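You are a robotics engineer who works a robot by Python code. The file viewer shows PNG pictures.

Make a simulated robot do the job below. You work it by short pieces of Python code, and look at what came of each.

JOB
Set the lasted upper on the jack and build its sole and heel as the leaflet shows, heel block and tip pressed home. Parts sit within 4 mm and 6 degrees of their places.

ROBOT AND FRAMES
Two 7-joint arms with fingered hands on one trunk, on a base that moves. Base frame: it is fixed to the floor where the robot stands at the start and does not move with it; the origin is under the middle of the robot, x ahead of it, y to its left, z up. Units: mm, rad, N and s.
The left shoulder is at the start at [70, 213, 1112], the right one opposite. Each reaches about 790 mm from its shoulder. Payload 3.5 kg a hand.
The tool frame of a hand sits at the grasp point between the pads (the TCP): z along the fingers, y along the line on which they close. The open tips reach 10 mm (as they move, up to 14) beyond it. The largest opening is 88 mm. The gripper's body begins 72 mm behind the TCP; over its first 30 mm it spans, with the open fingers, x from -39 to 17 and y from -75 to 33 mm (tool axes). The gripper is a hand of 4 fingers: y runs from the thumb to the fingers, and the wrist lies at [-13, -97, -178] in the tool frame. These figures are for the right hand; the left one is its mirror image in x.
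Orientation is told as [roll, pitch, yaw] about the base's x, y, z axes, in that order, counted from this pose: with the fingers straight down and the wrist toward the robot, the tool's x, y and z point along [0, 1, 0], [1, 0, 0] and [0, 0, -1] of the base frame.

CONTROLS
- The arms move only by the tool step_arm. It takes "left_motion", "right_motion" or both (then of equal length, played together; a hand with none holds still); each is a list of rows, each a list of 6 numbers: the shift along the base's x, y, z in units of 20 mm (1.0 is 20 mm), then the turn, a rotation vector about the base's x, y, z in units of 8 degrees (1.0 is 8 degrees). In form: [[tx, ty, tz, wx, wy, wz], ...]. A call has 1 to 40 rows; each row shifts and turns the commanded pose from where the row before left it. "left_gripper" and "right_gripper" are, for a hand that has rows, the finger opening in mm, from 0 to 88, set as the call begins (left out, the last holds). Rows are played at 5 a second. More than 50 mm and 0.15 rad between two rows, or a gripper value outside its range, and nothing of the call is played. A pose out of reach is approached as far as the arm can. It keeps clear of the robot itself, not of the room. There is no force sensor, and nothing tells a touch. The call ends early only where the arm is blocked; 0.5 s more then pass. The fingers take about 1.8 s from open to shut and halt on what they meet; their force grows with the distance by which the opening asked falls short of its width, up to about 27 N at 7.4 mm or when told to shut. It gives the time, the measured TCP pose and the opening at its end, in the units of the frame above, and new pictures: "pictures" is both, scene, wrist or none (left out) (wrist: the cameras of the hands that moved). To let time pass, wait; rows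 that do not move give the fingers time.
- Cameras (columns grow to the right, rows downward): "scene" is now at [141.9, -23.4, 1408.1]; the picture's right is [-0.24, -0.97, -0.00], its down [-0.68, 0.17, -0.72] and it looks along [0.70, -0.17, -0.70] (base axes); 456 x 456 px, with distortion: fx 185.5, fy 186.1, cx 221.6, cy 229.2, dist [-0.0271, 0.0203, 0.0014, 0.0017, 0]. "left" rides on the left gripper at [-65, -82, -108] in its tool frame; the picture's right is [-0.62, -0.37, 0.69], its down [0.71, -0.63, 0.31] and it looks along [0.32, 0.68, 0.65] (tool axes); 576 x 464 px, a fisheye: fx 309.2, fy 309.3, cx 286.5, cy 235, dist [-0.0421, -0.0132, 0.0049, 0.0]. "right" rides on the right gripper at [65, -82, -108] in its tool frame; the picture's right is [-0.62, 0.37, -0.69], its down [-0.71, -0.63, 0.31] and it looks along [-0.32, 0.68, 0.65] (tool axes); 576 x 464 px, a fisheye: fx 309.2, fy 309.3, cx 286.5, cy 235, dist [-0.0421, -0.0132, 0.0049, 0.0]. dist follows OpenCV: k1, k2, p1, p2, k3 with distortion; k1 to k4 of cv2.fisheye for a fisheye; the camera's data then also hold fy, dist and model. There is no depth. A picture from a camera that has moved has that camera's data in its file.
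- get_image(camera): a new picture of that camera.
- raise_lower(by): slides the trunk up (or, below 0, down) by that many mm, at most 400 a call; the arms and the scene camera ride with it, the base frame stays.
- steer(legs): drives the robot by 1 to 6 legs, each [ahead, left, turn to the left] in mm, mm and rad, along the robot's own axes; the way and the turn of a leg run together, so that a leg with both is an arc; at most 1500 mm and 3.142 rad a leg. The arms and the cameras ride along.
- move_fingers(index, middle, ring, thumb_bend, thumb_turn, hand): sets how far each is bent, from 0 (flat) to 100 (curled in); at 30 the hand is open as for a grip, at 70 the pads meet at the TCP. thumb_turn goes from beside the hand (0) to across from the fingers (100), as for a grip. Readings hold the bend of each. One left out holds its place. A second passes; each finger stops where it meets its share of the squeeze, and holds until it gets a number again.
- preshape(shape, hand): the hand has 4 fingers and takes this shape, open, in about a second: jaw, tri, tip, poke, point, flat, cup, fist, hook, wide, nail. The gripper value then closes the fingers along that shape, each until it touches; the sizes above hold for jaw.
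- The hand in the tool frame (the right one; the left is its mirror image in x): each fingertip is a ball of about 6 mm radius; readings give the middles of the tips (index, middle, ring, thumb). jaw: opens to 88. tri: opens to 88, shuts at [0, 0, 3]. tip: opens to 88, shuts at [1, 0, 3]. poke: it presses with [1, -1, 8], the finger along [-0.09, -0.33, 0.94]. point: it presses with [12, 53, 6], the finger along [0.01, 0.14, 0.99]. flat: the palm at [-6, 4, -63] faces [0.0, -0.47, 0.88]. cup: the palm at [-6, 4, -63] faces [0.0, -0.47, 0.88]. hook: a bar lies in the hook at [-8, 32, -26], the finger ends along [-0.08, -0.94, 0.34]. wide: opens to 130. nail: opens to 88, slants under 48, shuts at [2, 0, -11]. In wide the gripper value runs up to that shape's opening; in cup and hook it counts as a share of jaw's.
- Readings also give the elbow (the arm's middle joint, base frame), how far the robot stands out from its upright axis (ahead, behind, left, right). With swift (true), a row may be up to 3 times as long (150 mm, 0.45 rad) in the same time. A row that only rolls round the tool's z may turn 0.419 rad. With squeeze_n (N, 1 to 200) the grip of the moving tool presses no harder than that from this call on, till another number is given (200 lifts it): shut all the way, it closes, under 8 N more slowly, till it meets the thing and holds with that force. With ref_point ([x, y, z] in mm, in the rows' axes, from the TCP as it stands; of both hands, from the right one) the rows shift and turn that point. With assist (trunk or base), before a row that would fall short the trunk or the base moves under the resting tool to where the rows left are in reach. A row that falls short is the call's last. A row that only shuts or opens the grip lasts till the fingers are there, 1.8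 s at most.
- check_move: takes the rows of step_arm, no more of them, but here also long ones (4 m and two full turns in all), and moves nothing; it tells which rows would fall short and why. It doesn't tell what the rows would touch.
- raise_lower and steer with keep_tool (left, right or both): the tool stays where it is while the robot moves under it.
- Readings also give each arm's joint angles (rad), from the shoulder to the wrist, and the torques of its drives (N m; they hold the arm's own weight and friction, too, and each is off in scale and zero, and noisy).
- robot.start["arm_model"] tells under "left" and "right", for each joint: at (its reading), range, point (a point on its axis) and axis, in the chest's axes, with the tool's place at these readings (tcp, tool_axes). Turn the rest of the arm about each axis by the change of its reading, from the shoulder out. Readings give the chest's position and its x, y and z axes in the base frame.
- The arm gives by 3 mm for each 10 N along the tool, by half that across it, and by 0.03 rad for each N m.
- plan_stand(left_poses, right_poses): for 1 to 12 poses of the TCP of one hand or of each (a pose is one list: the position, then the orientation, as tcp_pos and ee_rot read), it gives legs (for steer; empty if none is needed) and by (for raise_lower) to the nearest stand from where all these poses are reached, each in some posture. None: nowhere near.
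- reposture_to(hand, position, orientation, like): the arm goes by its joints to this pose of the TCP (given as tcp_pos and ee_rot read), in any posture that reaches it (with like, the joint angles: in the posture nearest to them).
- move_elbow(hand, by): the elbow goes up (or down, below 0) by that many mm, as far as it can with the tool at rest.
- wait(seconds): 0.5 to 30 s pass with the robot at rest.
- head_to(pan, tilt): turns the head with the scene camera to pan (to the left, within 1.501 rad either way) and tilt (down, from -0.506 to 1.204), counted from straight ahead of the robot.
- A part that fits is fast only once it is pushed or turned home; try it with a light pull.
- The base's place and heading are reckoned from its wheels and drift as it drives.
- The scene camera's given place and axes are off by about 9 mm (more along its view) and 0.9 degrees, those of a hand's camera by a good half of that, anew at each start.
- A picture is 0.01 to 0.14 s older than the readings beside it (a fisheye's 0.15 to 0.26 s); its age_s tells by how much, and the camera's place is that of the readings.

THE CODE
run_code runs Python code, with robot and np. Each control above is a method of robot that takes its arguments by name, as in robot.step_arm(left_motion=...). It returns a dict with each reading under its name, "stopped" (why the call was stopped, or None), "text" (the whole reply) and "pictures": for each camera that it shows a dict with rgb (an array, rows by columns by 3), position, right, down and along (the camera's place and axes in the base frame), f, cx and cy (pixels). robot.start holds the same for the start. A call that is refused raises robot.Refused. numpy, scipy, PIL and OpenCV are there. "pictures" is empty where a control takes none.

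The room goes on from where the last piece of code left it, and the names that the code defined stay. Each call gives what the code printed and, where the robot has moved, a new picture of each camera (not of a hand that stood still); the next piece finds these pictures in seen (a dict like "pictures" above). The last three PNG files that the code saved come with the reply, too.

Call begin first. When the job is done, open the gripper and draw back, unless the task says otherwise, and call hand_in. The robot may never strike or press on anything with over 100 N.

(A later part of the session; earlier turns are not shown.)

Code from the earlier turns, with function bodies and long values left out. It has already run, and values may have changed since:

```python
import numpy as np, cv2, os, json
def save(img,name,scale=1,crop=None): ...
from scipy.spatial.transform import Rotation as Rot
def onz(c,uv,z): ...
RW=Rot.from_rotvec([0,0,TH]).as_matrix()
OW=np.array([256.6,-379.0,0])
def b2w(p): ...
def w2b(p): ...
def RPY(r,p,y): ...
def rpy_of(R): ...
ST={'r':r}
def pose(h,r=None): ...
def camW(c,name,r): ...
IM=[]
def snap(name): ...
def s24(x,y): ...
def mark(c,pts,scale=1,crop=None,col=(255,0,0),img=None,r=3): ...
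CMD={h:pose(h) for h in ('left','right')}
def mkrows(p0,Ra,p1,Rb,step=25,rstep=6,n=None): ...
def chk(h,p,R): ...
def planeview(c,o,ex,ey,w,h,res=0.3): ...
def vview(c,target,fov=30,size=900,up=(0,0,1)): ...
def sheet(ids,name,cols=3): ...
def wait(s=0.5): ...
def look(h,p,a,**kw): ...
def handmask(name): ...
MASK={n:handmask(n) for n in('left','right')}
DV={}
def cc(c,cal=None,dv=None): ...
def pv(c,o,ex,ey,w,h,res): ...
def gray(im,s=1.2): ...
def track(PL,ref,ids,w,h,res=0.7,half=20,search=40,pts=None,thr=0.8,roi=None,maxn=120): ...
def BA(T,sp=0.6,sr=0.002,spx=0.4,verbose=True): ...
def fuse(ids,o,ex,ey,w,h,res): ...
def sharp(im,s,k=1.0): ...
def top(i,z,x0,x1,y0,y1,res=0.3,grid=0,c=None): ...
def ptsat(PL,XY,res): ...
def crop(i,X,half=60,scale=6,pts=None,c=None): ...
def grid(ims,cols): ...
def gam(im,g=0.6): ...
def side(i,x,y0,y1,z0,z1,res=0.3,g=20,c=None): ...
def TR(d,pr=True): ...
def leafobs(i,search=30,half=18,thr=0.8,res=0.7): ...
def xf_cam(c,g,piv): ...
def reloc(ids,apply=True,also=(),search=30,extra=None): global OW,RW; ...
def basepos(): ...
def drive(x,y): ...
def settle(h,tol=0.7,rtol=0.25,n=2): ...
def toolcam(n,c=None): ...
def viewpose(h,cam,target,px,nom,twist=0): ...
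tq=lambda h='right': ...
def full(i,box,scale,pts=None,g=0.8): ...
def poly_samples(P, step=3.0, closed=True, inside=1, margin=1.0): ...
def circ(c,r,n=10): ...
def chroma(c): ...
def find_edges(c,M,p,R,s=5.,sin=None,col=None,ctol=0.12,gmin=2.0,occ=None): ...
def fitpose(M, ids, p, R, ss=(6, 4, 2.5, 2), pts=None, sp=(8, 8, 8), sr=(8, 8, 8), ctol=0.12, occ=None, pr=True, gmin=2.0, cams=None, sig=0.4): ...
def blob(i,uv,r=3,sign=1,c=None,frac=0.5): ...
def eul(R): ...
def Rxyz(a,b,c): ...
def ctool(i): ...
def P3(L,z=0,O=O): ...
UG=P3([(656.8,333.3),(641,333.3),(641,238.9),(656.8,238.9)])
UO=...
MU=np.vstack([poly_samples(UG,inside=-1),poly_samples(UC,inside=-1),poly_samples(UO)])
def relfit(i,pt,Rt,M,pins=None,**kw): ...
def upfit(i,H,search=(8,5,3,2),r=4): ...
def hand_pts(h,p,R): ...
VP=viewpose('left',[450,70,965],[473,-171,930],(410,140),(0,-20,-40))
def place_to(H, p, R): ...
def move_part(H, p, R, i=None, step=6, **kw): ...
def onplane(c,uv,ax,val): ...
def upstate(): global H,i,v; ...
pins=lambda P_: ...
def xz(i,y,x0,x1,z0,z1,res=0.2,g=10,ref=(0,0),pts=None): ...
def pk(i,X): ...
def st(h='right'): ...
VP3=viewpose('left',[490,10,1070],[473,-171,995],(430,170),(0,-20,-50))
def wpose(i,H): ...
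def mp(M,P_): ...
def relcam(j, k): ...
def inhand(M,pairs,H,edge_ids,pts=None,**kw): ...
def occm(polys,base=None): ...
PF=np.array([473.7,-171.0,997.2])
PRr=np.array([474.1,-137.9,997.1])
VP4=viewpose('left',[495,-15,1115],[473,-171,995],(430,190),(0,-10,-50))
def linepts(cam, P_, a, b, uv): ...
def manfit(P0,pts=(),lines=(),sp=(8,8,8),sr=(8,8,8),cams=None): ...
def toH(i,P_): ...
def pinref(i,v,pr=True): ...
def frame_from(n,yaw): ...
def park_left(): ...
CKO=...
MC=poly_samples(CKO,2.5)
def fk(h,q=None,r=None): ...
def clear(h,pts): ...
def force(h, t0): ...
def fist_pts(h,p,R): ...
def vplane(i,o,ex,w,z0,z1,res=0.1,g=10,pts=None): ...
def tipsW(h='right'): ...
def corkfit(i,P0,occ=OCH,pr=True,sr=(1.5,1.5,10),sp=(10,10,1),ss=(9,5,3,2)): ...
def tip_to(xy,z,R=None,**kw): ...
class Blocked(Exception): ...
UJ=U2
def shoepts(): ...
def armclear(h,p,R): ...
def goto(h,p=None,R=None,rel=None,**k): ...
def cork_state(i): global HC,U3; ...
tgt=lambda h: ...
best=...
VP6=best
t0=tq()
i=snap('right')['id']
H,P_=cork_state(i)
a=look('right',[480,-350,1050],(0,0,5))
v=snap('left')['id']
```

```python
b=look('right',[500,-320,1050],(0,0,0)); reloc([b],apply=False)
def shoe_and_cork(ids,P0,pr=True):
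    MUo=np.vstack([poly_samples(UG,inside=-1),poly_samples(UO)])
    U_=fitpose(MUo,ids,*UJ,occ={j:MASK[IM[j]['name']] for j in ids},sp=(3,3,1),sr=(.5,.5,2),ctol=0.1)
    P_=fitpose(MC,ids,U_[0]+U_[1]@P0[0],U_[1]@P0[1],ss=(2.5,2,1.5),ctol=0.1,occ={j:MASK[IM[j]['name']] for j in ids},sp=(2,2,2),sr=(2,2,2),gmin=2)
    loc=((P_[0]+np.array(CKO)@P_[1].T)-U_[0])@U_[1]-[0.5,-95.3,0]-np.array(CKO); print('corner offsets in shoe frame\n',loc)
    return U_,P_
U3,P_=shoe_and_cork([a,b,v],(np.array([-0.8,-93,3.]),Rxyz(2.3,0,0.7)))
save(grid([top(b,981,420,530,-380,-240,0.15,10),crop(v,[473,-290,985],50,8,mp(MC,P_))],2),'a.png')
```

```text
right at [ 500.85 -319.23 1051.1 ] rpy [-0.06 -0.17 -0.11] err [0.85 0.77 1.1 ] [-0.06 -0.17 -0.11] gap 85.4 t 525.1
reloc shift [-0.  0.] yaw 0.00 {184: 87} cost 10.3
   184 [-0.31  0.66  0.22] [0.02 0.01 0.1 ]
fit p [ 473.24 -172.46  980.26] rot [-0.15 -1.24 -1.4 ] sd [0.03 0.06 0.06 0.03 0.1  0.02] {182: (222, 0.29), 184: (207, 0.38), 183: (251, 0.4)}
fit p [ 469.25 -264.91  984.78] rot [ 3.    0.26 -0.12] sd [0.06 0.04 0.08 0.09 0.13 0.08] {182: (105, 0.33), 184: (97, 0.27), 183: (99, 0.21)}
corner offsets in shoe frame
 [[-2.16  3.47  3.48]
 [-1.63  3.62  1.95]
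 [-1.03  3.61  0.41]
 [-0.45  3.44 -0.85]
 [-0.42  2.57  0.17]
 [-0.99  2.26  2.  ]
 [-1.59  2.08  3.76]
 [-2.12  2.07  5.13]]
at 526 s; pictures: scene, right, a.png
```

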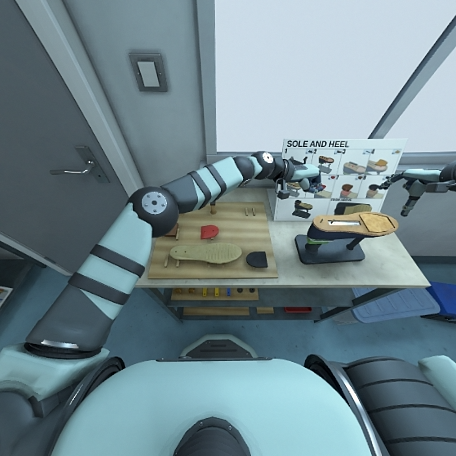

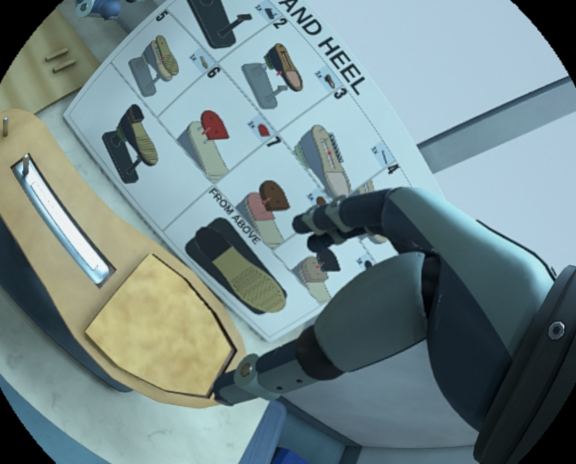

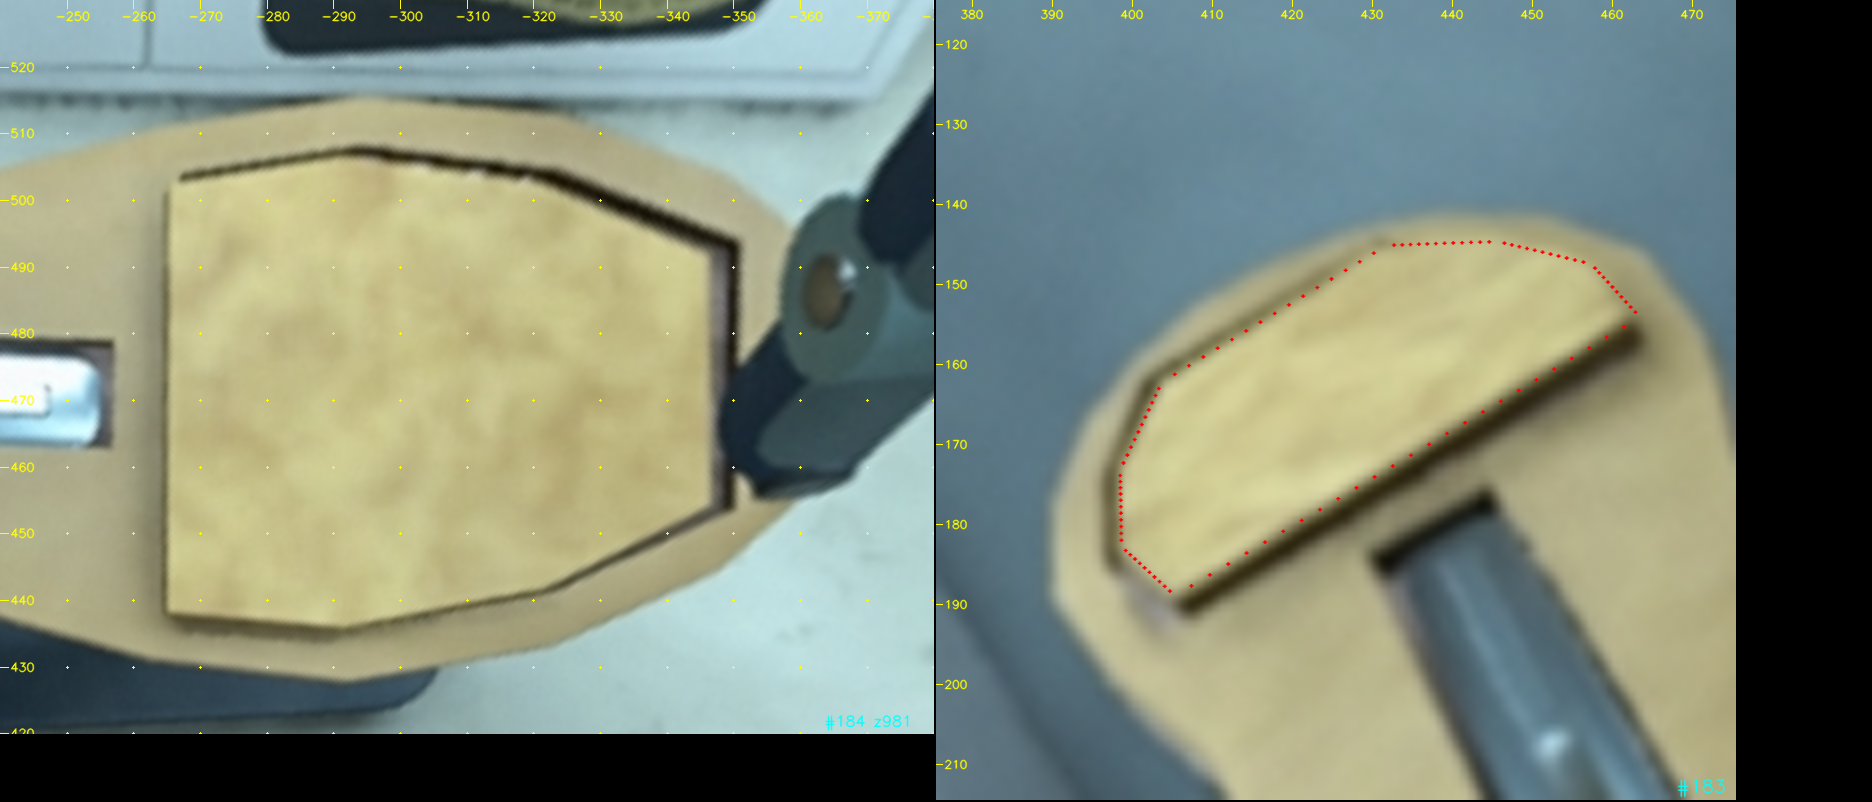

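```python
UJ=(U3[0],Rxyz(-0.2,0,-1.45))
goto('right',[460,-285,1040],RPY(0,0,0),step=10)
ST['r']=robot.preshape(shape='poke',hand='right')
TIP=np.array([2.3,1.0,3.5])
e1=P_[0]+P_[1]@[-32.4,-14,0]; print(e1)
tip_to(e1+[-10,0,0],1000,step=6); settle('right'); wait(); t0=tq()
for z in (995.5,994.2):
    tip_to(e1+[-10,0,0],z,step=2,quiet=True); wait(); st(); F=force('right',t0); print('   F',F)
    if F[2]>1: break
i=snap('right')['id']; v0=snap('left')['id']; reloc([i],apply=False); tp,tR=ctool(i); print('tip',tp+tR@TIP)
save(grid([full(i,(180,200,400,420),4),crop(v0,[465,-280,985],50,8)],2),'a.png')
```

```text
right at [ 460.42 -283.95 1042.9 ] rpy [-0.06 -0.17 -0.11] err [0.42 1.05 2.9 ] [-0.06 -0.17 -0.11] gap 85.4 t 527.2
[ 436.81 -278.82  984.19]
right at [ 445.04 -280.76 1018.7 ] rpy [-0.06 -0.17 -0.11] err [19.22  0.36 18.7 ] [-0.06 -0.17 -0.11] gap 0.0 t 530.5
right settled [ 443.28 -280.96 1016.2 ] [-0.06 -0.17 -0.11]
   z 1012.6 cmd 995.5 tq [  4.55 -12.12   6.18  -0.58  -0.64   0.13  -0.03] gap 0.0 tips [1.5, -0.2, 2.6] [4.2, -1.8, -33.6]
   F [ 0.24  0.06 -0.26]
   z 1011.9 cmd 994.2 tq [  4.51 -12.16   6.3   -0.36  -0.68   0.11  -0.01] gap 0.0 tips [1.5, -0.2, 2.6] [4.2, -1.8, -33.6]
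   F [ 0.25 -0.14 -0.45]
reloc shift [-0.  0.] yaw -0.00 {185: 67} cost 20.8
   185 [-1.72  0.28  0.7 ] [ 0.06 -0.   -0.01]
tip [ 444.49 -279.8  1007.02]
at 534 s; pictures: scene, right, a.png
```

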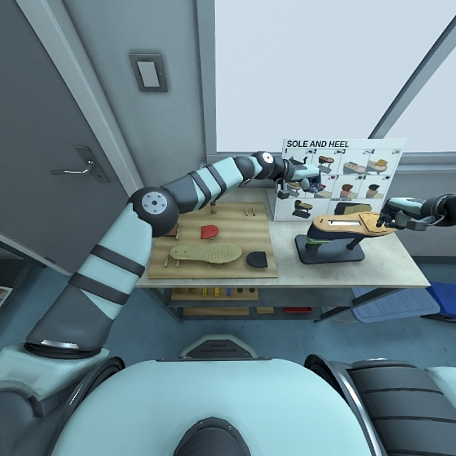

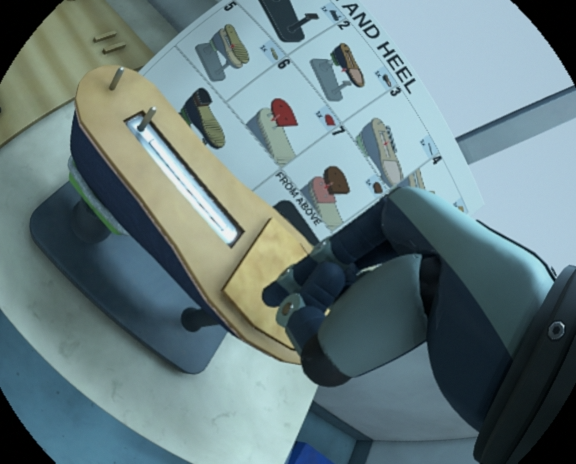

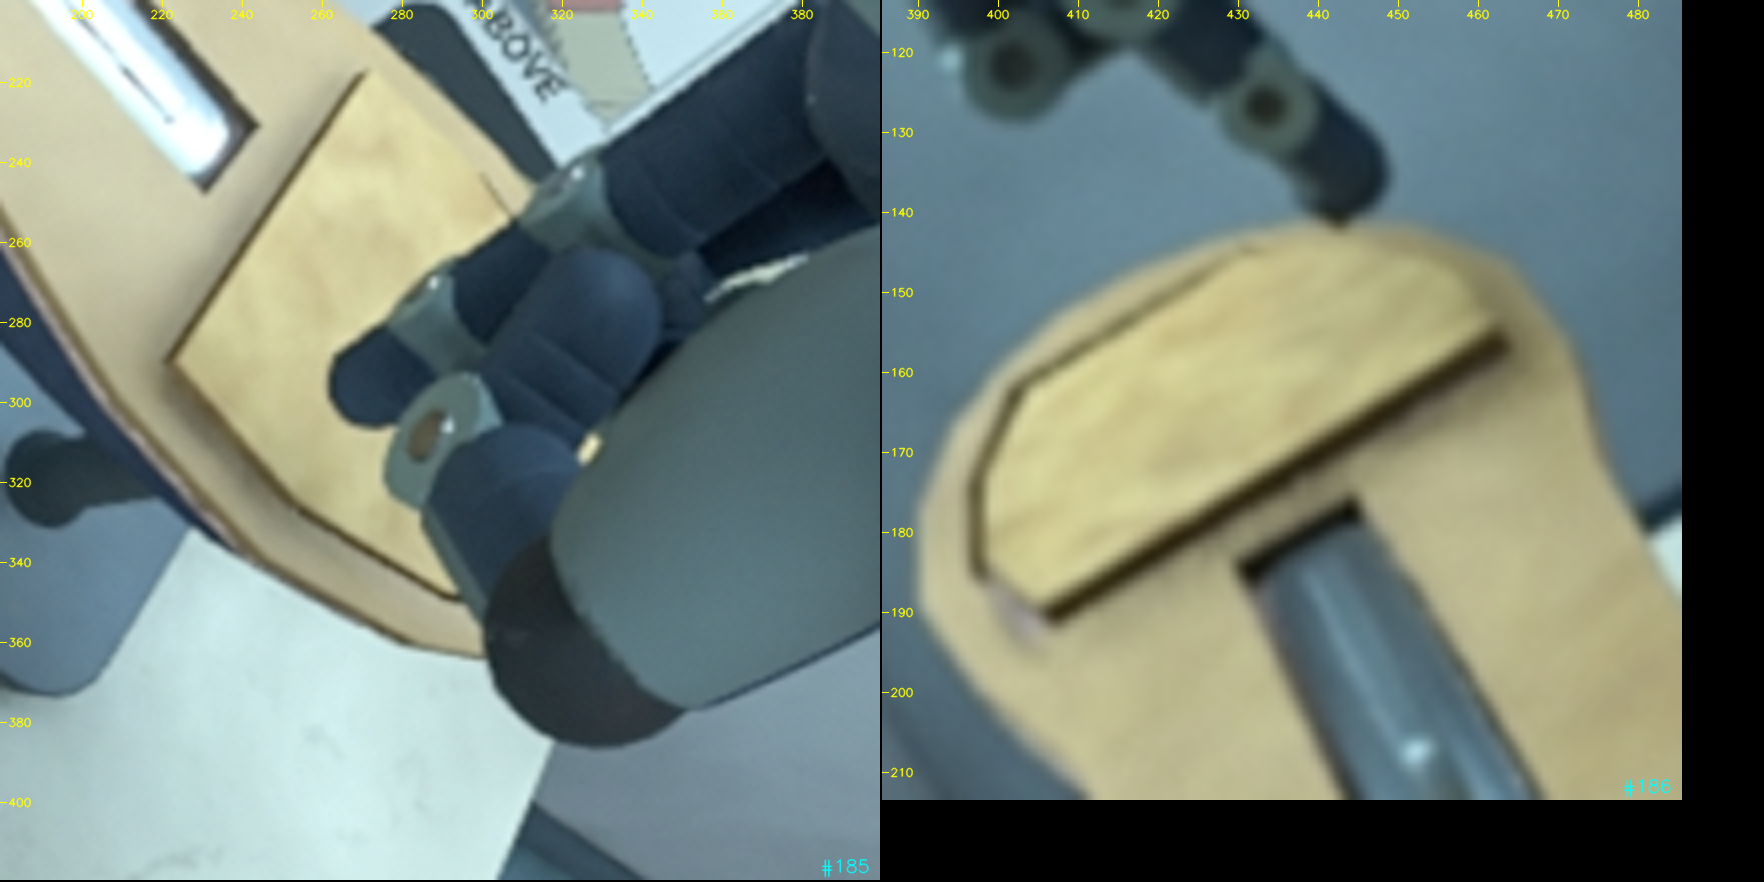

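```python
import inspect, time
print(pose('right'))
print(CMD['right'])
print(basepos())
print(ST['r']['text'])
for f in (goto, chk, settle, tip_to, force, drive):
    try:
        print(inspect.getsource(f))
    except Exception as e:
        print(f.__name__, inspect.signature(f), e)
```

```text
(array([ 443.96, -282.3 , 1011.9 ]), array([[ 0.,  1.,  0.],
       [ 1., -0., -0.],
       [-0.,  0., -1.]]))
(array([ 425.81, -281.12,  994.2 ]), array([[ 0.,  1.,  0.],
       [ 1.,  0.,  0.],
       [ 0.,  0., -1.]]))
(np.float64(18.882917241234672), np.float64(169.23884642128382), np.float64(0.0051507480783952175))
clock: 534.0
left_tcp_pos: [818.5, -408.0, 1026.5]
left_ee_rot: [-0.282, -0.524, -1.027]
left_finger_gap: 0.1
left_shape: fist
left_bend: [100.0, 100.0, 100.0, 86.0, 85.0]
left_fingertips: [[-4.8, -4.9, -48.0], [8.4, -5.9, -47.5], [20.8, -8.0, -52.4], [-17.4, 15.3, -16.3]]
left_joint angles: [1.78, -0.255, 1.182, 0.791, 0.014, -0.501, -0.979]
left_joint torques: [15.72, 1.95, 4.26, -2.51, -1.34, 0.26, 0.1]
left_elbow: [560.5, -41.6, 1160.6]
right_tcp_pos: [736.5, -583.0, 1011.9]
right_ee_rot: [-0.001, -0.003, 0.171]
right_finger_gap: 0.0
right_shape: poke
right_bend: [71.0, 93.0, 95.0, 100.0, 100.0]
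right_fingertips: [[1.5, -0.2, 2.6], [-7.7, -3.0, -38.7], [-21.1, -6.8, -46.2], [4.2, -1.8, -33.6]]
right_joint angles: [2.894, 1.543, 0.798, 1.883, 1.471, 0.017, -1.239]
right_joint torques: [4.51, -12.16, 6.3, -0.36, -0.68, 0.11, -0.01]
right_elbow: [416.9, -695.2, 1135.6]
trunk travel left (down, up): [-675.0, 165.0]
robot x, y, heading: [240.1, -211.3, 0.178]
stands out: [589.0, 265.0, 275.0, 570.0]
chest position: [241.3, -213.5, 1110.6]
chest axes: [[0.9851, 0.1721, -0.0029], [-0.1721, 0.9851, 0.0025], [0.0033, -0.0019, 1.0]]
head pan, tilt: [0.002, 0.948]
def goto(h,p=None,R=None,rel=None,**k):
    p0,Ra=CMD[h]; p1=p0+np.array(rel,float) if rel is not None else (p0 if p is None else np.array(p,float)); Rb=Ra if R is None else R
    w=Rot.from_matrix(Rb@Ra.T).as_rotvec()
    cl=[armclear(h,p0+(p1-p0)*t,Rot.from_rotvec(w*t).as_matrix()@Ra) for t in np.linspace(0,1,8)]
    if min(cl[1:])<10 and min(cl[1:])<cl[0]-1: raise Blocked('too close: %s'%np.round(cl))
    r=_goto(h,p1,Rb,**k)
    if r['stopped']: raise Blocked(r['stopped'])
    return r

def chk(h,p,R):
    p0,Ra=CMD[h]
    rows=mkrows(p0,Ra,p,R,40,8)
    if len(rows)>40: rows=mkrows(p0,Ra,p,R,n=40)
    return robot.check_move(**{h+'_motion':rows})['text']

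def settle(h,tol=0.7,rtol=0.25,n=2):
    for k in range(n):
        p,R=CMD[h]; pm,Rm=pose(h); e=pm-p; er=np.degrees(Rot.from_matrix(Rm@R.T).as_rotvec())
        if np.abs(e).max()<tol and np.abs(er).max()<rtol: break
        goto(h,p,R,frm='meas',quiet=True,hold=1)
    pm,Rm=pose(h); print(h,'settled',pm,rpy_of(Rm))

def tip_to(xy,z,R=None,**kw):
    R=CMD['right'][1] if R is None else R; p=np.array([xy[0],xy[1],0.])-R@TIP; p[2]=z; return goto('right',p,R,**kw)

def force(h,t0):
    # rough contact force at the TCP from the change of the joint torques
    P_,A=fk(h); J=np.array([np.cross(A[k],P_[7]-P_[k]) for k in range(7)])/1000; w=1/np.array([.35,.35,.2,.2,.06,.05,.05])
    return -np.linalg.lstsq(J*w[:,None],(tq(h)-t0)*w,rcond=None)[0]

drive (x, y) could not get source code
at 534 s; pictures: none, as the robot has not moved
```

```python
CMD['right']=pose('right')
goto('right',rel=[10,-20,70])
park_left()
print(pose('left'),pose('right'))
print(robot.plan_stand.__doc__ if hasattr(robot.plan_stand,'__doc__') else '')
print(ST['r']['right_joint angles'])
```

```text
right at [ 455.63 -303.83 1081.9 ] rpy [ 0.06 -0.17 -0.11] err [ 1.67 -1.53  0.  ] [ 0.11 -0.    0.  ] gap 0.0 t 535.2
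(array([ 427.37,  368.66, 1087.5 ]), array([[ 0.01,  1.  , -0.  ],
       [ 1.  , -0.01,  0.  ],
       [ 0.  , -0.  , -1.  ]])) (array([ 456.12, -301.58, 1080.2 ]), array([[ 0.,  1.,  0.],
       [ 1., -0., -0.],
       [-0.,  0., -1.]]))
None
[2.923, 1.34, 0.799, 1.634, 1.482, -0.141, -1.33]
at 541 s; pictures: scene, right, left
```

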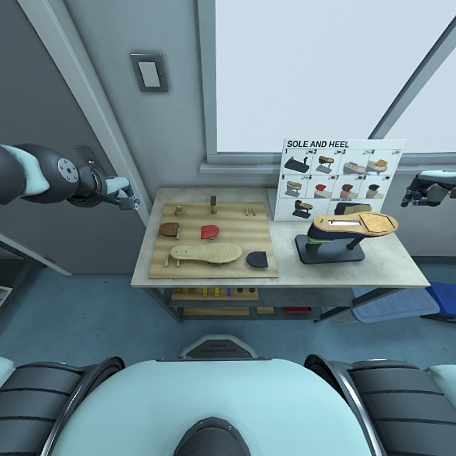

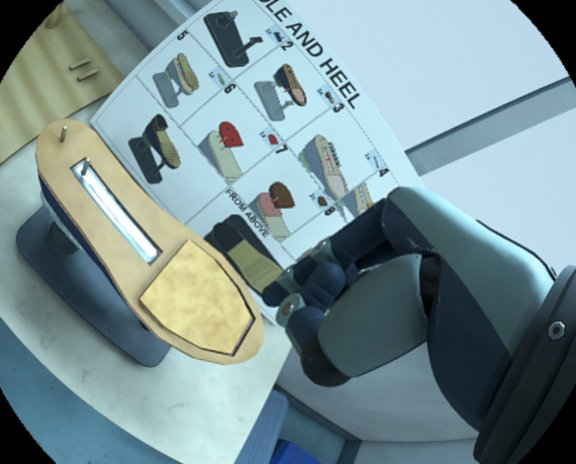

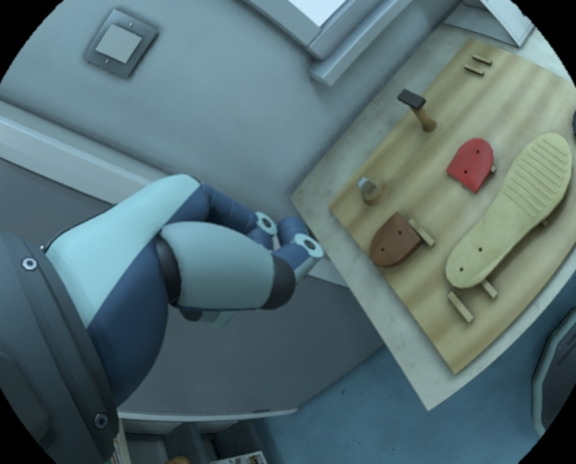

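```python
r=drive(0,-20)
print(basepos())
wait(0.5)
i0=snap('scene')['id']
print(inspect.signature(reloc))
print(reloc([i0]))
print(basepos()); print(pose('right'),CMD['right'],pose('left'),CMD['left'])
```

```text
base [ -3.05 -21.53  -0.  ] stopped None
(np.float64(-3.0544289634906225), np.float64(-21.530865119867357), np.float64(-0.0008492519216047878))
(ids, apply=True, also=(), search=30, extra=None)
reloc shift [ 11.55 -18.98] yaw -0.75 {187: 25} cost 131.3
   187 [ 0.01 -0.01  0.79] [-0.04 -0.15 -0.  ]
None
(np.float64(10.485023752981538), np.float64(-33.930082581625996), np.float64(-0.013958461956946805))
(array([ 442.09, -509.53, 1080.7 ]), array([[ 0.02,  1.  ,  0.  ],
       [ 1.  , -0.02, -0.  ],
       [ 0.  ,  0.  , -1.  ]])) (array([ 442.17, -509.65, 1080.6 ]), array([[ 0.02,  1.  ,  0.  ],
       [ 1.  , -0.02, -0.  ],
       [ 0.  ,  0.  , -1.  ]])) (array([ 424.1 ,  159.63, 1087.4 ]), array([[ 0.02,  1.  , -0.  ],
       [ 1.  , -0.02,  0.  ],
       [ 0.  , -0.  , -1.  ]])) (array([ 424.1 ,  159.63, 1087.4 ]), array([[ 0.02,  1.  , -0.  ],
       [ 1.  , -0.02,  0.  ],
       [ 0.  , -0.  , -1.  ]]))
at 544 s; pictures: scene, right, left
```

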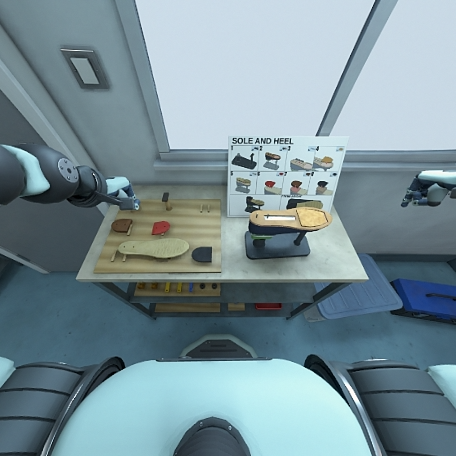

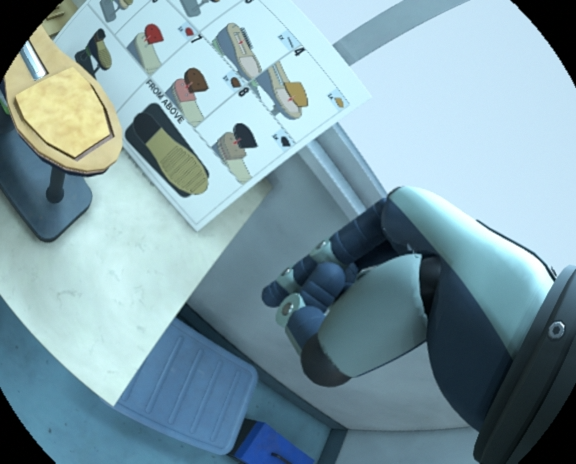

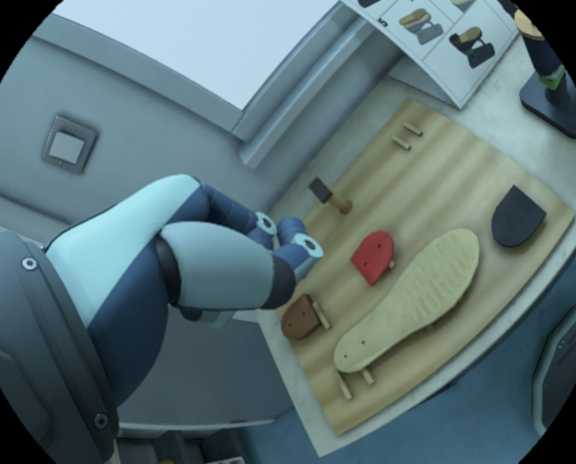

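```python
i1=look('right',[455,-380,1080],(0,0,0))
i2=look('right',[455,-300,1080],(0,0,0))
i3=snap('scene')['id']
print(reloc([i1,i2,i3]))
print(basepos())
ims=[crop(i,np.array([473,-240,981]),120,3,pts=UJ[0]+np.c_[UO,np.zeros(len(UO))]@UJ[1].T if np.shape(UO)[1]==2 else UJ[0]+np.array(UO)@UJ[1].T) for i in (i1,i2)]
save(grid(ims,2),'a.png')
```

```text
right at [ 454.74 -382.27 1079.1 ] rpy [-0.11  0.06 -0.17] err [-0.26 -2.27 -0.9 ] [-0.11  0.06 -0.17] gap 0.0 t 546.5
right at [ 453.73 -302.21 1079.7 ] rpy [-0.23  0.06 -0.17] err [-1.27 -2.21 -0.3 ] [-0.23  0.06 -0.17] gap 0.0 t 548.4
reloc shift [-19.82   8.19] yaw -0.21 {189: 7, 190: 108} cost 644.4
   189 [0.26 0.25 0.4 ] [ 0.03 -0.08  0.03]
   190 [-0.27 -0.25  4.67] [-0.68 -0.91 -0.08]
None
(np.float64(-8.827698149602957), np.float64(-23.93160902412553), np.float64(-0.017658767161919026))
at 549 s; pictures: scene, right, a.png
```

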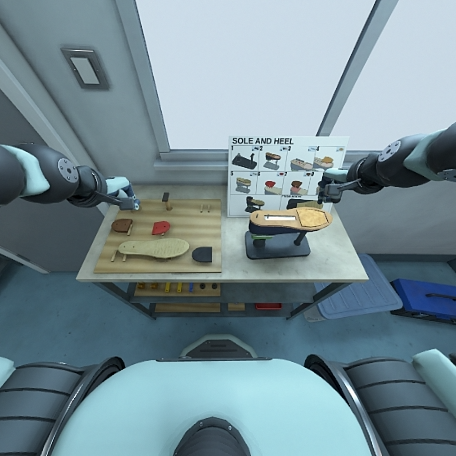

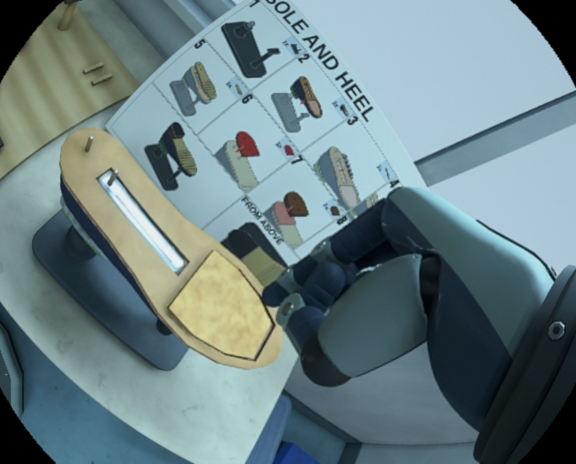

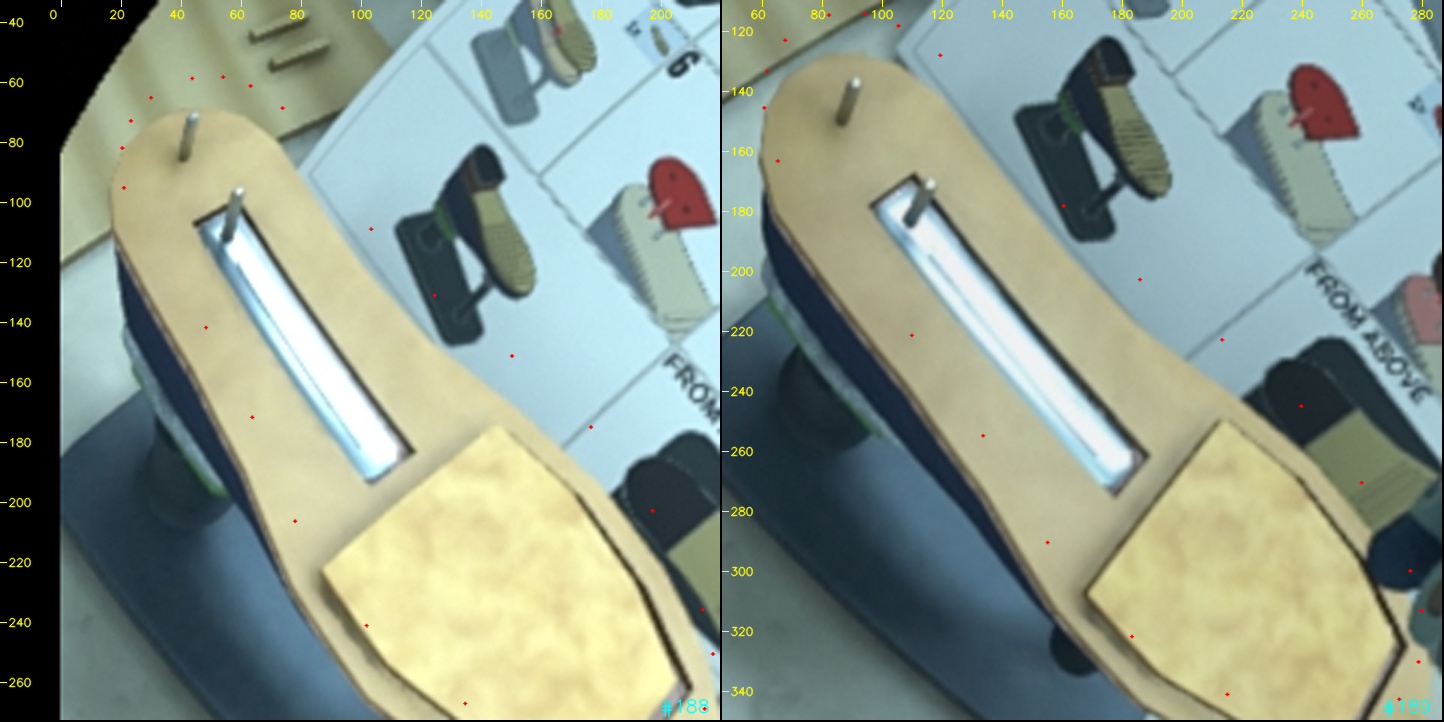

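```python
import dis
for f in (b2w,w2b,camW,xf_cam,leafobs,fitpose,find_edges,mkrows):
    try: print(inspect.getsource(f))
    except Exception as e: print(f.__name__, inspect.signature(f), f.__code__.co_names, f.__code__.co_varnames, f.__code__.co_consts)
print(RW,OW)
print({k:v for k,v in DV.items() if k>180})
dis.dis(reloc)
```

```text
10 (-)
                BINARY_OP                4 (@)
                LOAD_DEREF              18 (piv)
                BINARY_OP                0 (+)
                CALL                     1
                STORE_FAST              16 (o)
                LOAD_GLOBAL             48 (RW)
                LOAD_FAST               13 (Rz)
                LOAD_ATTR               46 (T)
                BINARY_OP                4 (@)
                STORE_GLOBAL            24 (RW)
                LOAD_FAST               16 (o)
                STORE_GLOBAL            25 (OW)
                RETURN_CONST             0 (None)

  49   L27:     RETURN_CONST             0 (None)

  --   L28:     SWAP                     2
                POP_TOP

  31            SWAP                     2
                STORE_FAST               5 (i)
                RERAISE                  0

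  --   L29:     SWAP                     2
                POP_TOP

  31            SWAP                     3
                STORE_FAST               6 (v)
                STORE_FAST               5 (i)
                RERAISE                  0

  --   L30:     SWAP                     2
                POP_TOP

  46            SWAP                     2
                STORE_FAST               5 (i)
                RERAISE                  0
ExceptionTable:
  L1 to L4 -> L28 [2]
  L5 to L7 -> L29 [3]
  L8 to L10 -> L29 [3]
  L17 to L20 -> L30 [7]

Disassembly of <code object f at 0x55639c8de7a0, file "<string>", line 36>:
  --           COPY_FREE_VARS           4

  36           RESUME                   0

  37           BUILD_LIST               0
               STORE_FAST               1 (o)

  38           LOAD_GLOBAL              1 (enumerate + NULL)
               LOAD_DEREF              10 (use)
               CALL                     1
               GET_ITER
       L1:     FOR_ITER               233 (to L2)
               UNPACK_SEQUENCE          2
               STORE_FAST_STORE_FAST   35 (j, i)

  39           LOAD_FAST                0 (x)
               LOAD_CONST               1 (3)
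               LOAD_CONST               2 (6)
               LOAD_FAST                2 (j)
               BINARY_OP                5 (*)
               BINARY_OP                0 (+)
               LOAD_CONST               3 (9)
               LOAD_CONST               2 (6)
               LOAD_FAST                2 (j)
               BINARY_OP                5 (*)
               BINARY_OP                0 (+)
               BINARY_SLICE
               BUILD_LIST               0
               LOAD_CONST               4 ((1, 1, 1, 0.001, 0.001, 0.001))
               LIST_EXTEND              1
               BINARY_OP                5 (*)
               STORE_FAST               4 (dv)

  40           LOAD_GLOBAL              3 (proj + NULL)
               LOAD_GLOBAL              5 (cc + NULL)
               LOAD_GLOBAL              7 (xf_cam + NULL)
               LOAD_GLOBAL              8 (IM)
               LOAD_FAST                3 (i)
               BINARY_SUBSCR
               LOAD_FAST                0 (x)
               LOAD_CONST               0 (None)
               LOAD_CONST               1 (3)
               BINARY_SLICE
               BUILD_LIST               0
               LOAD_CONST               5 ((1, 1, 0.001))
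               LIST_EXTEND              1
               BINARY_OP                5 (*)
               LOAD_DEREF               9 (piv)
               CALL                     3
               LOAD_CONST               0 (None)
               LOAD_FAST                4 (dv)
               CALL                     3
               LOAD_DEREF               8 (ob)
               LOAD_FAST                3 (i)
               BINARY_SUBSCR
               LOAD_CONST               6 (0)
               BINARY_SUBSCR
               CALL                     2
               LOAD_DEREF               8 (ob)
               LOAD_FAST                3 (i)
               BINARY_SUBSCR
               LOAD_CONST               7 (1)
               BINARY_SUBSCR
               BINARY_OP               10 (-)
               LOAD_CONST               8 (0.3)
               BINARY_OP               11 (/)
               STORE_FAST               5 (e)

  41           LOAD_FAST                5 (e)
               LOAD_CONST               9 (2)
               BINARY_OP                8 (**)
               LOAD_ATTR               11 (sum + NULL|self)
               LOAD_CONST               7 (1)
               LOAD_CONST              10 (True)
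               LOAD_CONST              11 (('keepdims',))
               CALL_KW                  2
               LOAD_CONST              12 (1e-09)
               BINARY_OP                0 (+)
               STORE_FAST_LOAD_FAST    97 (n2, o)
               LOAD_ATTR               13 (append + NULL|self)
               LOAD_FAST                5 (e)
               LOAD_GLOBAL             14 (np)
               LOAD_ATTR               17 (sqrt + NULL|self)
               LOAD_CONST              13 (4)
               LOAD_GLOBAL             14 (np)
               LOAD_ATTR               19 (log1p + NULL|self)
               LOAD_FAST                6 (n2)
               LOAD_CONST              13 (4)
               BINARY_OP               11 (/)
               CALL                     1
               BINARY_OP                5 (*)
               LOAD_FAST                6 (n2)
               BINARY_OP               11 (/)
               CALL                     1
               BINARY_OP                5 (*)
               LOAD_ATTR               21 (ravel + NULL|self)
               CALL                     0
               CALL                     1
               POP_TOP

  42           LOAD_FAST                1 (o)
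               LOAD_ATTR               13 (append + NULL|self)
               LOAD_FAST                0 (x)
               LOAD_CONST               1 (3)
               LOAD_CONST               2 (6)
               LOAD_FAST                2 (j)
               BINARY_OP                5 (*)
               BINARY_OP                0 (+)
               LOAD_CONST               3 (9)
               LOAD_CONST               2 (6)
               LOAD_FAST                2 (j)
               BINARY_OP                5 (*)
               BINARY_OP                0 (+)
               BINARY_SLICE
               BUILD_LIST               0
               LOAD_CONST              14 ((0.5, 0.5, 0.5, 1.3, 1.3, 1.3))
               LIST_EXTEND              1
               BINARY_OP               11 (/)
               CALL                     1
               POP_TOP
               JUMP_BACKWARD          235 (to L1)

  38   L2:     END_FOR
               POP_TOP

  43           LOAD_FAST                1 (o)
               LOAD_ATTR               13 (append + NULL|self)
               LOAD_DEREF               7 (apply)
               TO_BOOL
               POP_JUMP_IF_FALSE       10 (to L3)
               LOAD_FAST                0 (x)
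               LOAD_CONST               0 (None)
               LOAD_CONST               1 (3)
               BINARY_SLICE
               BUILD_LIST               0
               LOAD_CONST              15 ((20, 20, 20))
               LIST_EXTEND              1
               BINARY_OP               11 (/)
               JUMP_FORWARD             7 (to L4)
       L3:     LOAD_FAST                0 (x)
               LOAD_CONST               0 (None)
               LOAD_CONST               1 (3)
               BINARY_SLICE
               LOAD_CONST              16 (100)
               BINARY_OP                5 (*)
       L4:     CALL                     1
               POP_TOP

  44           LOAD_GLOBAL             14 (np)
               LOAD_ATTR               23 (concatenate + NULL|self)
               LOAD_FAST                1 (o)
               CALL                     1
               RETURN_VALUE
at 549 s; pictures: none, as the robot has not moved
```

```python
def reframe(t,yaw,piv,ids):
    global RW,OW
    piv=np.array([piv[0],piv[1],0.]); t3=np.array([t[0],t[1],0.]); Rz=Rot.from_rotvec([0,0,yaw]).as_matrix()
    for i in set(ids): IM[i]=xf_cam(IM[i],np.array([t[0],t[1],yaw]),piv)
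    for h in CMD: CMD[h]=(Rz@(CMD[h][0]-piv)+piv+t3,Rz@CMD[h][1])
    o=w2b(Rz.T@(-piv-t3)+piv); RW=RW@Rz.T; OW=o
for i in (187,188,189,190): DV.pop(i,None)
a=onz(cc(189),np.array([[91,136.5]]),997.1)[0]; b=onz(cc(189),np.array([[115.5,170.5]]),997.2)[0]
a2=onz(cc(188),np.array([[44,72]]),997.1)[0]; b2=onz(cc(188),np.array([[59,96.5]]),997.2)[0]
print(a,b,a2,b2)
def shoe_reloc(ids,p0=None,R0_=None,also=(),ss=(6,4,2.5,2),apply=True):
    MUo=np.vstack([poly_samples(UG,inside=-1),poly_samples(UO)])
    U_=fitpose(MUo,ids,UJ[0] if p0 is None else p0,UJ[1] if R0_ is None else R0_,ss=ss,occ={j:MASK[IM[j]['name']] for j in ids},sp=(10,10,1),sr=(.5,.5,3),ctol=0.1)
    yaw=np.arctan2(UJ[1][1,0],UJ[1][0,0])-np.arctan2(U_[1][1,0],U_[1][0,0]); t=(UJ[0]-U_[0])[:2]
    print('shift',t,'yaw',np.degrees(yaw))
    if apply: reframe(t,yaw,U_[0],list(ids)+list(also))
    return U_
p0=np.r_[(b[:2]+b2[:2])/2+[-0.4,-1],980.3]
U_=shoe_reloc([188,189],p0,UJ[1],also=[190])
print(basepos(),pose('right')[0],CMD['right'][0],IM[189]['tcp'])
ims=[crop(i,np.array([473,-240,981]),150,2.4,pts=UJ[0]+np.array(UO)@UJ[1].T) for i in (188,189)]
save(grid(ims,2),'a.png')
```

```text
465.3871619154515 463.51439501904053 465.1080433862718 463.99656742941266
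Traceback (most recent call last):
  File "code96", line 19, in <module>
    p0=np.r_[(b[:2]+b2[:2])/2+[-0.4,-1],980.3]
              ~^^^^
IndexError: invalid index to scalar variable.
at 549 s; pictures: none, as the robot has not moved
```

```python
a=onz(cc(189),[91,136.5],997.1); b=onz(cc(189),[115.5,170.5],997.2)
a2=onz(cc(188),[44,72],997.1); b2=onz(cc(188),[59,96.5],997.2)
print(a,b,a2,b2)
p0=np.r_[(b[:2]+b2[:2])/2+[-0.4,-1],980.3]
U_=shoe_reloc([188,189],p0,UJ[1],also=[190])
print(basepos(),pose('right')[0],CMD['right'][0],IM[189]['tcp'])
ims=[crop(i,np.array([473,-240,981]),150,2.4,pts=UJ[0]+np.array(UO)@UJ[1].T) for i in (188,189)]
save(grid(ims,2),'a.png')
```

```text
[ 465.39 -149.84  997.1 ] [ 463.51 -183.01  997.2 ] [ 465.11 -150.96  997.1 ] [ 464.   -183.24  997.2 ]
fit p [ 463.57 -184.03  980.93] rot [-0.13 -0.28 -2.4 ] sd [0.12 0.1  0.21 0.11 0.15 0.07] {188: (233, 0.44), 189: (212, 0.34)}
shift [ 9.67 11.57] yaw 0.9537980818484181
(np.float64(-1.756622395510043), np.float64(-20.25114511769391), np.float64(-0.0010118502344577673)) [ 445.08 -283.   1079.9 ] [ 446.17 -280.54 1080.  ] [ 445.08 -283.   1079.9 ]
at 549 s; pictures: a.png
```

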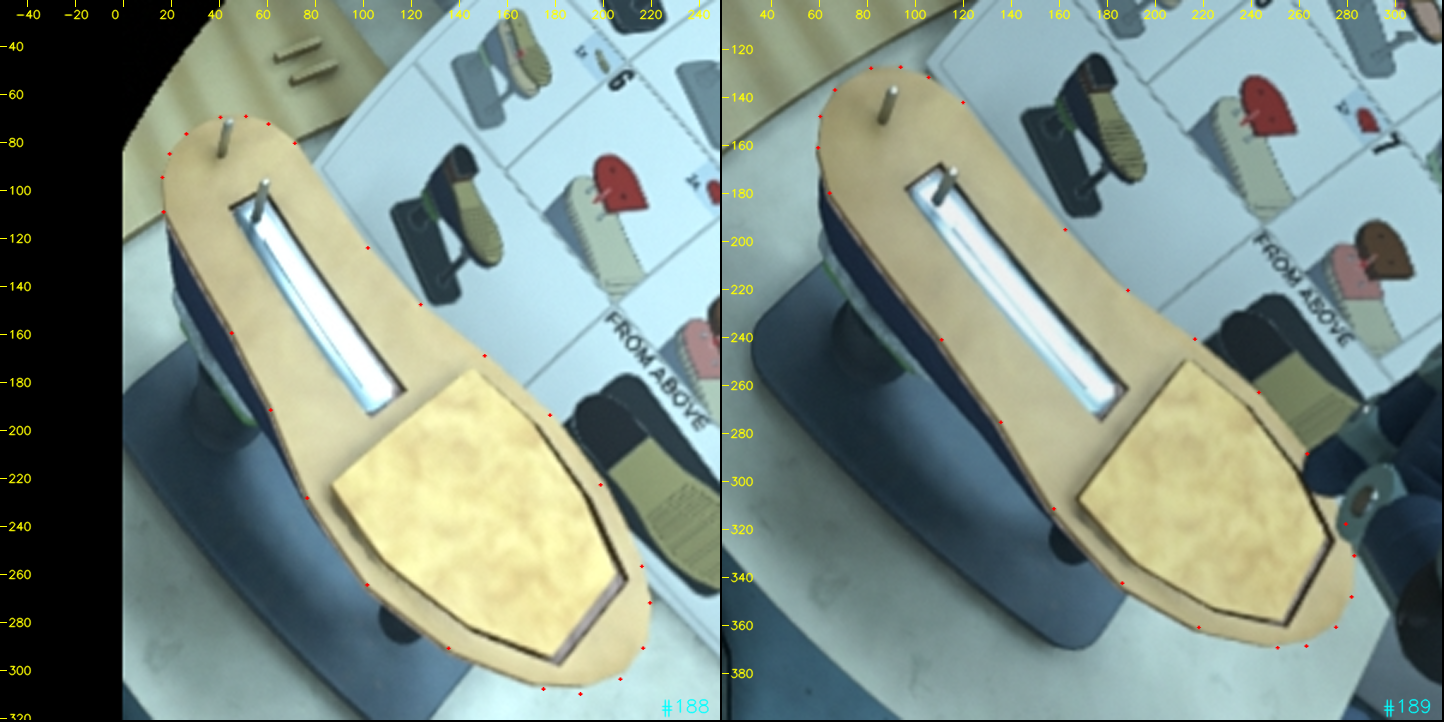

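```python
print('VP6',VP6[0],rpy_of(VP6[1]),'VP3',VP3[0],rpy_of(VP3[1]),'VP4',VP4[0],rpy_of(VP4[1]),'VP',VP[0],rpy_of(VP[1]))
print(P_)
P0c=(UJ[1].T@(P_[0]-UJ[0]),UJ[1].T@P_[1]); print(P0c[0],eul(P0c[1]))
CMD['left']=pose('left')
print(chk('left',VP6[0]+[0,40,60],VP6[1]))
goto('left',VP6[0]+[0,40,60],VP6[1]); print(chk('left',VP6[0]+[0,10,10],VP6[1]))
goto('left',VP6[0]+[0,10,10],VP6[1]); wait(0.5)
il=snap('left')['id']; ir=snap('right')['id']
U_,P_=shoe_and_cork([188,189,il],P0c)
ims=[crop(i,np.array([470,-300,983]),70,6,pts=P_[0]+np.array(CKO)@P_[1].T) for i in (il,ir)]
save(grid(ims,2),'a.png')
```

```text
VP6 [ 555.19 -123.87 1028.86] [-16.21 -29.97 -68.62] VP3 [ 556.03 -104.83 1000.63] [-20.23 -27.05 -68.81] VP4 [ 551.42 -109.87 1014.13] [-23.04 -12.5  -66.59] VP [538.82 -40.93 918.48] [-18.14 -36.41 -61.23]
(array([ 469.25, -264.91,  984.78]), array([[ 1.  ,  0.  ,  0.  ],
       [-0.  ,  1.  , -0.05],
       [-0.  ,  0.05,  1.  ]]))
[ -1.65 -92.53   4.19] [3.2  0.26 1.33]
every row is in reach
left fingertips at the last pose, as now bent (base frame): [[803.0, -342.0, 1127.0], [814.0, -337.0, 1124.0], [825.0, -328.0, 1123.0], [802.0, -379.0, 1114.0]]
left at [ 554.34  -85.35 1087.2 ] rpy [-16.16 -29.97 -68.64] err [-0.86 -1.49 -1.66] [ 0.02 -0.04  0.01] gap 0.1 t 552.8
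every row is in reach
left fingertips at the last pose, as now bent (base frame): [[808.0, -372.0, 1078.0], [820.0, -366.0, 1074.0], [830.0, -358.0, 1073.0], [807.0, -409.0, 1064.0]]
left at [ 554.46 -115.43 1039.3 ] rpy [-16.16 -29.97 -68.64] err [-0.73 -1.56  0.44] [ 0.02 -0.04  0.01] gap 0.1 t 554.6
fit p [ 472.81 -172.96  981.56] rot [ 0.79 -0.49 -0.97] sd [0.03 0.06 0.06 0.04 0.1  0.03] {188: (232, 0.47), 189: (214, 0.4), 191: (249, 0.45)}
fit p [ 468.66 -265.09  986.68] rot [ 2.77  1.22 -0.2 ] sd [0.09 0.05 0.08 0.09 0.13 0.12] {188: (105, 0.27), 189: (97, 0.67), 191: (101, 0.3)}
corner offsets in shoe frame
 [[-3.06  3.61  5.47]
 [-2.76  3.69  4.45]
 [-2.41  3.67  3.53]
 [-2.08  3.56  2.88]
 [-2.05  3.05  4.05]
 [-2.38  2.88  5.36]
 [-2.72  2.78  6.54]
 [-3.03  2.79  7.37]]
at 555 s; pictures: scene, left, a.png
```

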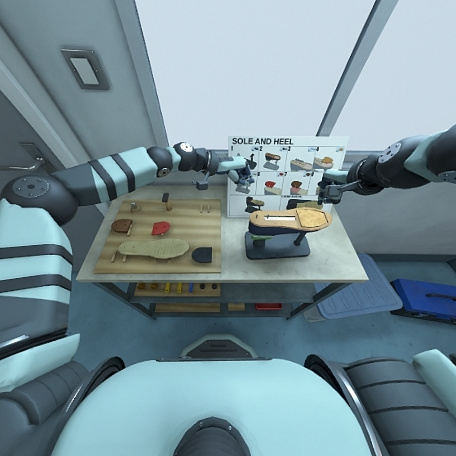

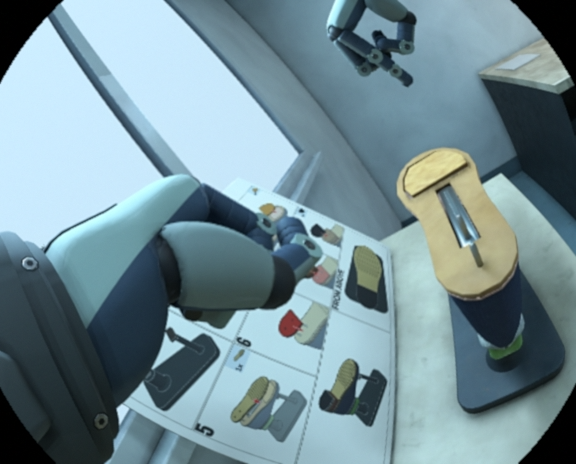

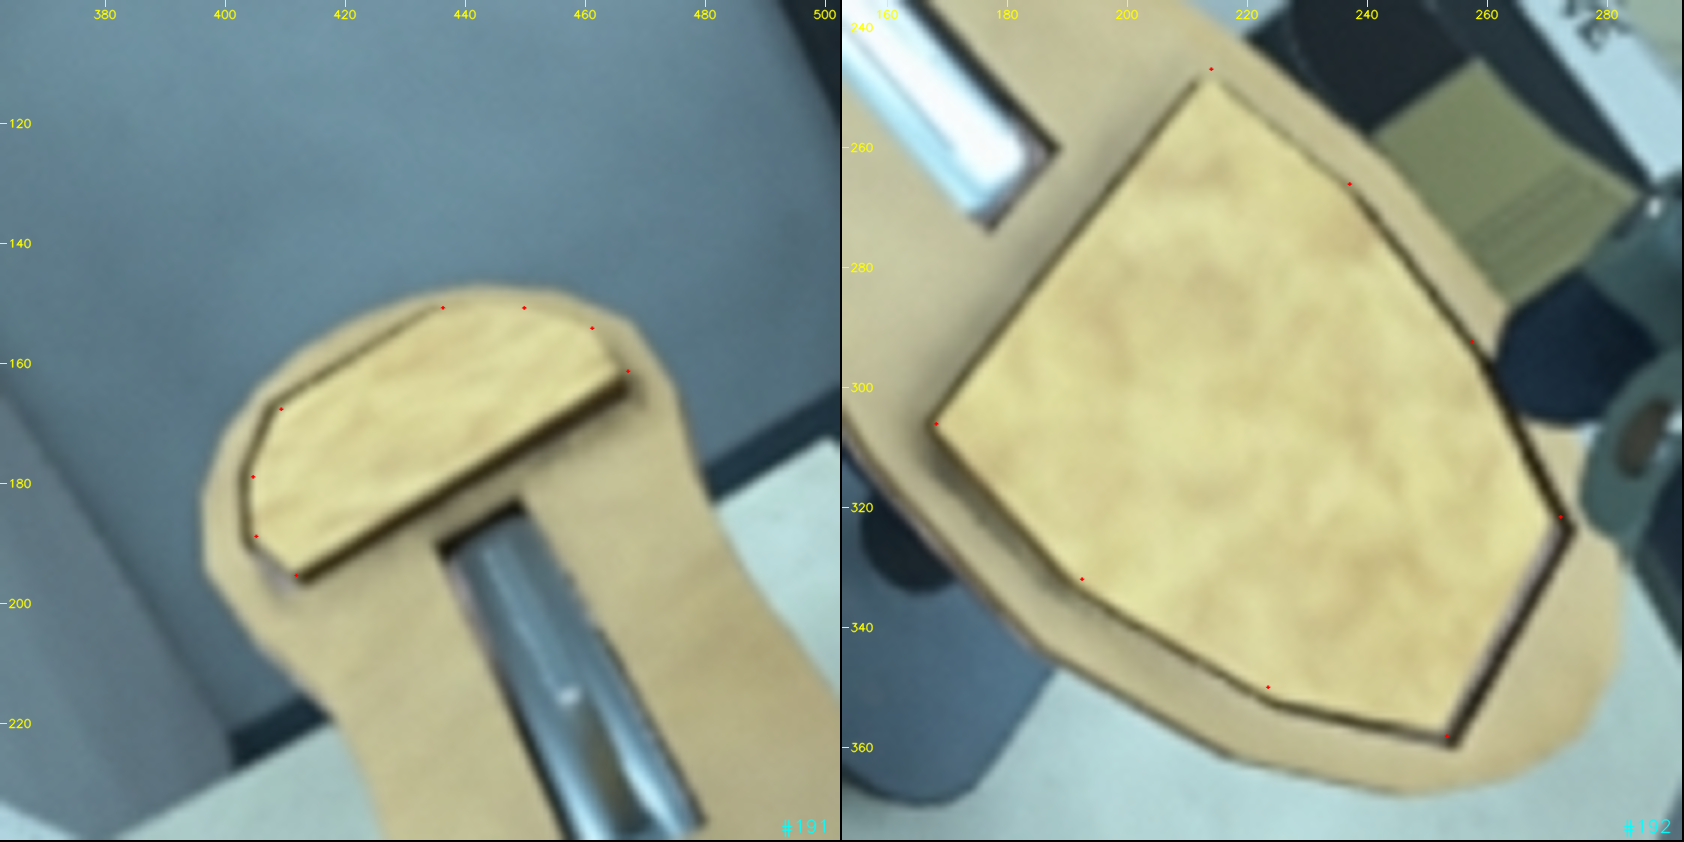

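```python
print(TIP)
e1=P_[0]+P_[1]@np.array([-32.4,-14,0]); print(e1)
R=RPY(0,0,0)
print(chk('right',np.array([425,-279,994.]),R))
tip_to([e1[0]-11,e1[1]],1012,R); settle('right'); wait(0.5)
t0=tq('right')
tip_to([e1[0]-11,e1[1]],998,R,step=5); settle('right')
tip_to([e1[0]-11,e1[1]],994.0,R,step=2,hold=1); 
print(pose('right')[0],CMD['right'][0],force('right',t0))
il=snap('left')['id']; ir=snap('right')['id']
ims=[crop(i,e1,40,8,pts=[e1]) for i in (il,ir)]
save(grid(ims,2),'a.png')
```

```text
[2.3 1.  3.5]
[ 436.2  -278.96  986.7 ]
every row is in reach
right fingertips at the last pose, as now bent (base frame): [[715.0, -584.0, 991.0], [714.0, -594.0, 1033.0], [713.0, -607.0, 1040.0], [713.0, -581.0, 1028.0]]
right at [ 421.96 -282.31 1012.  ] rpy [-0.11  0.06  0.23] err [-2.25 -1.05 -0.  ] [-0.11  0.06  0.23] gap 0.0 t 556.3
right settled [ 424.01 -279.82 1011.9 ] [-0.06 -0.06 -0.17]
right at [ 425.01 -281.11  997.2 ] rpy [ 0.06 -0.06 -0.17] err [ 0.8   0.15 -0.8 ] [ 0.06 -0.06 -0.17] gap 0.0 t 559.5
right settled [ 423.49 -281.66  997.8 ] [ 0.23 -0.06 -0.17]
right at [ 423.48 -281.15  993.7 ] rpy [ 0.23  0.06 -0.17] err [-0.73  0.11 -0.3 ] [ 0.23  0.06 -0.17] gap 0.0 t 561.2
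[ 423.48 -281.15  993.7 ] [ 424.2  -281.26  994.  ] [-1.17 -0.3   1.14]
at 561 s; pictures: scene, right, a.png
```

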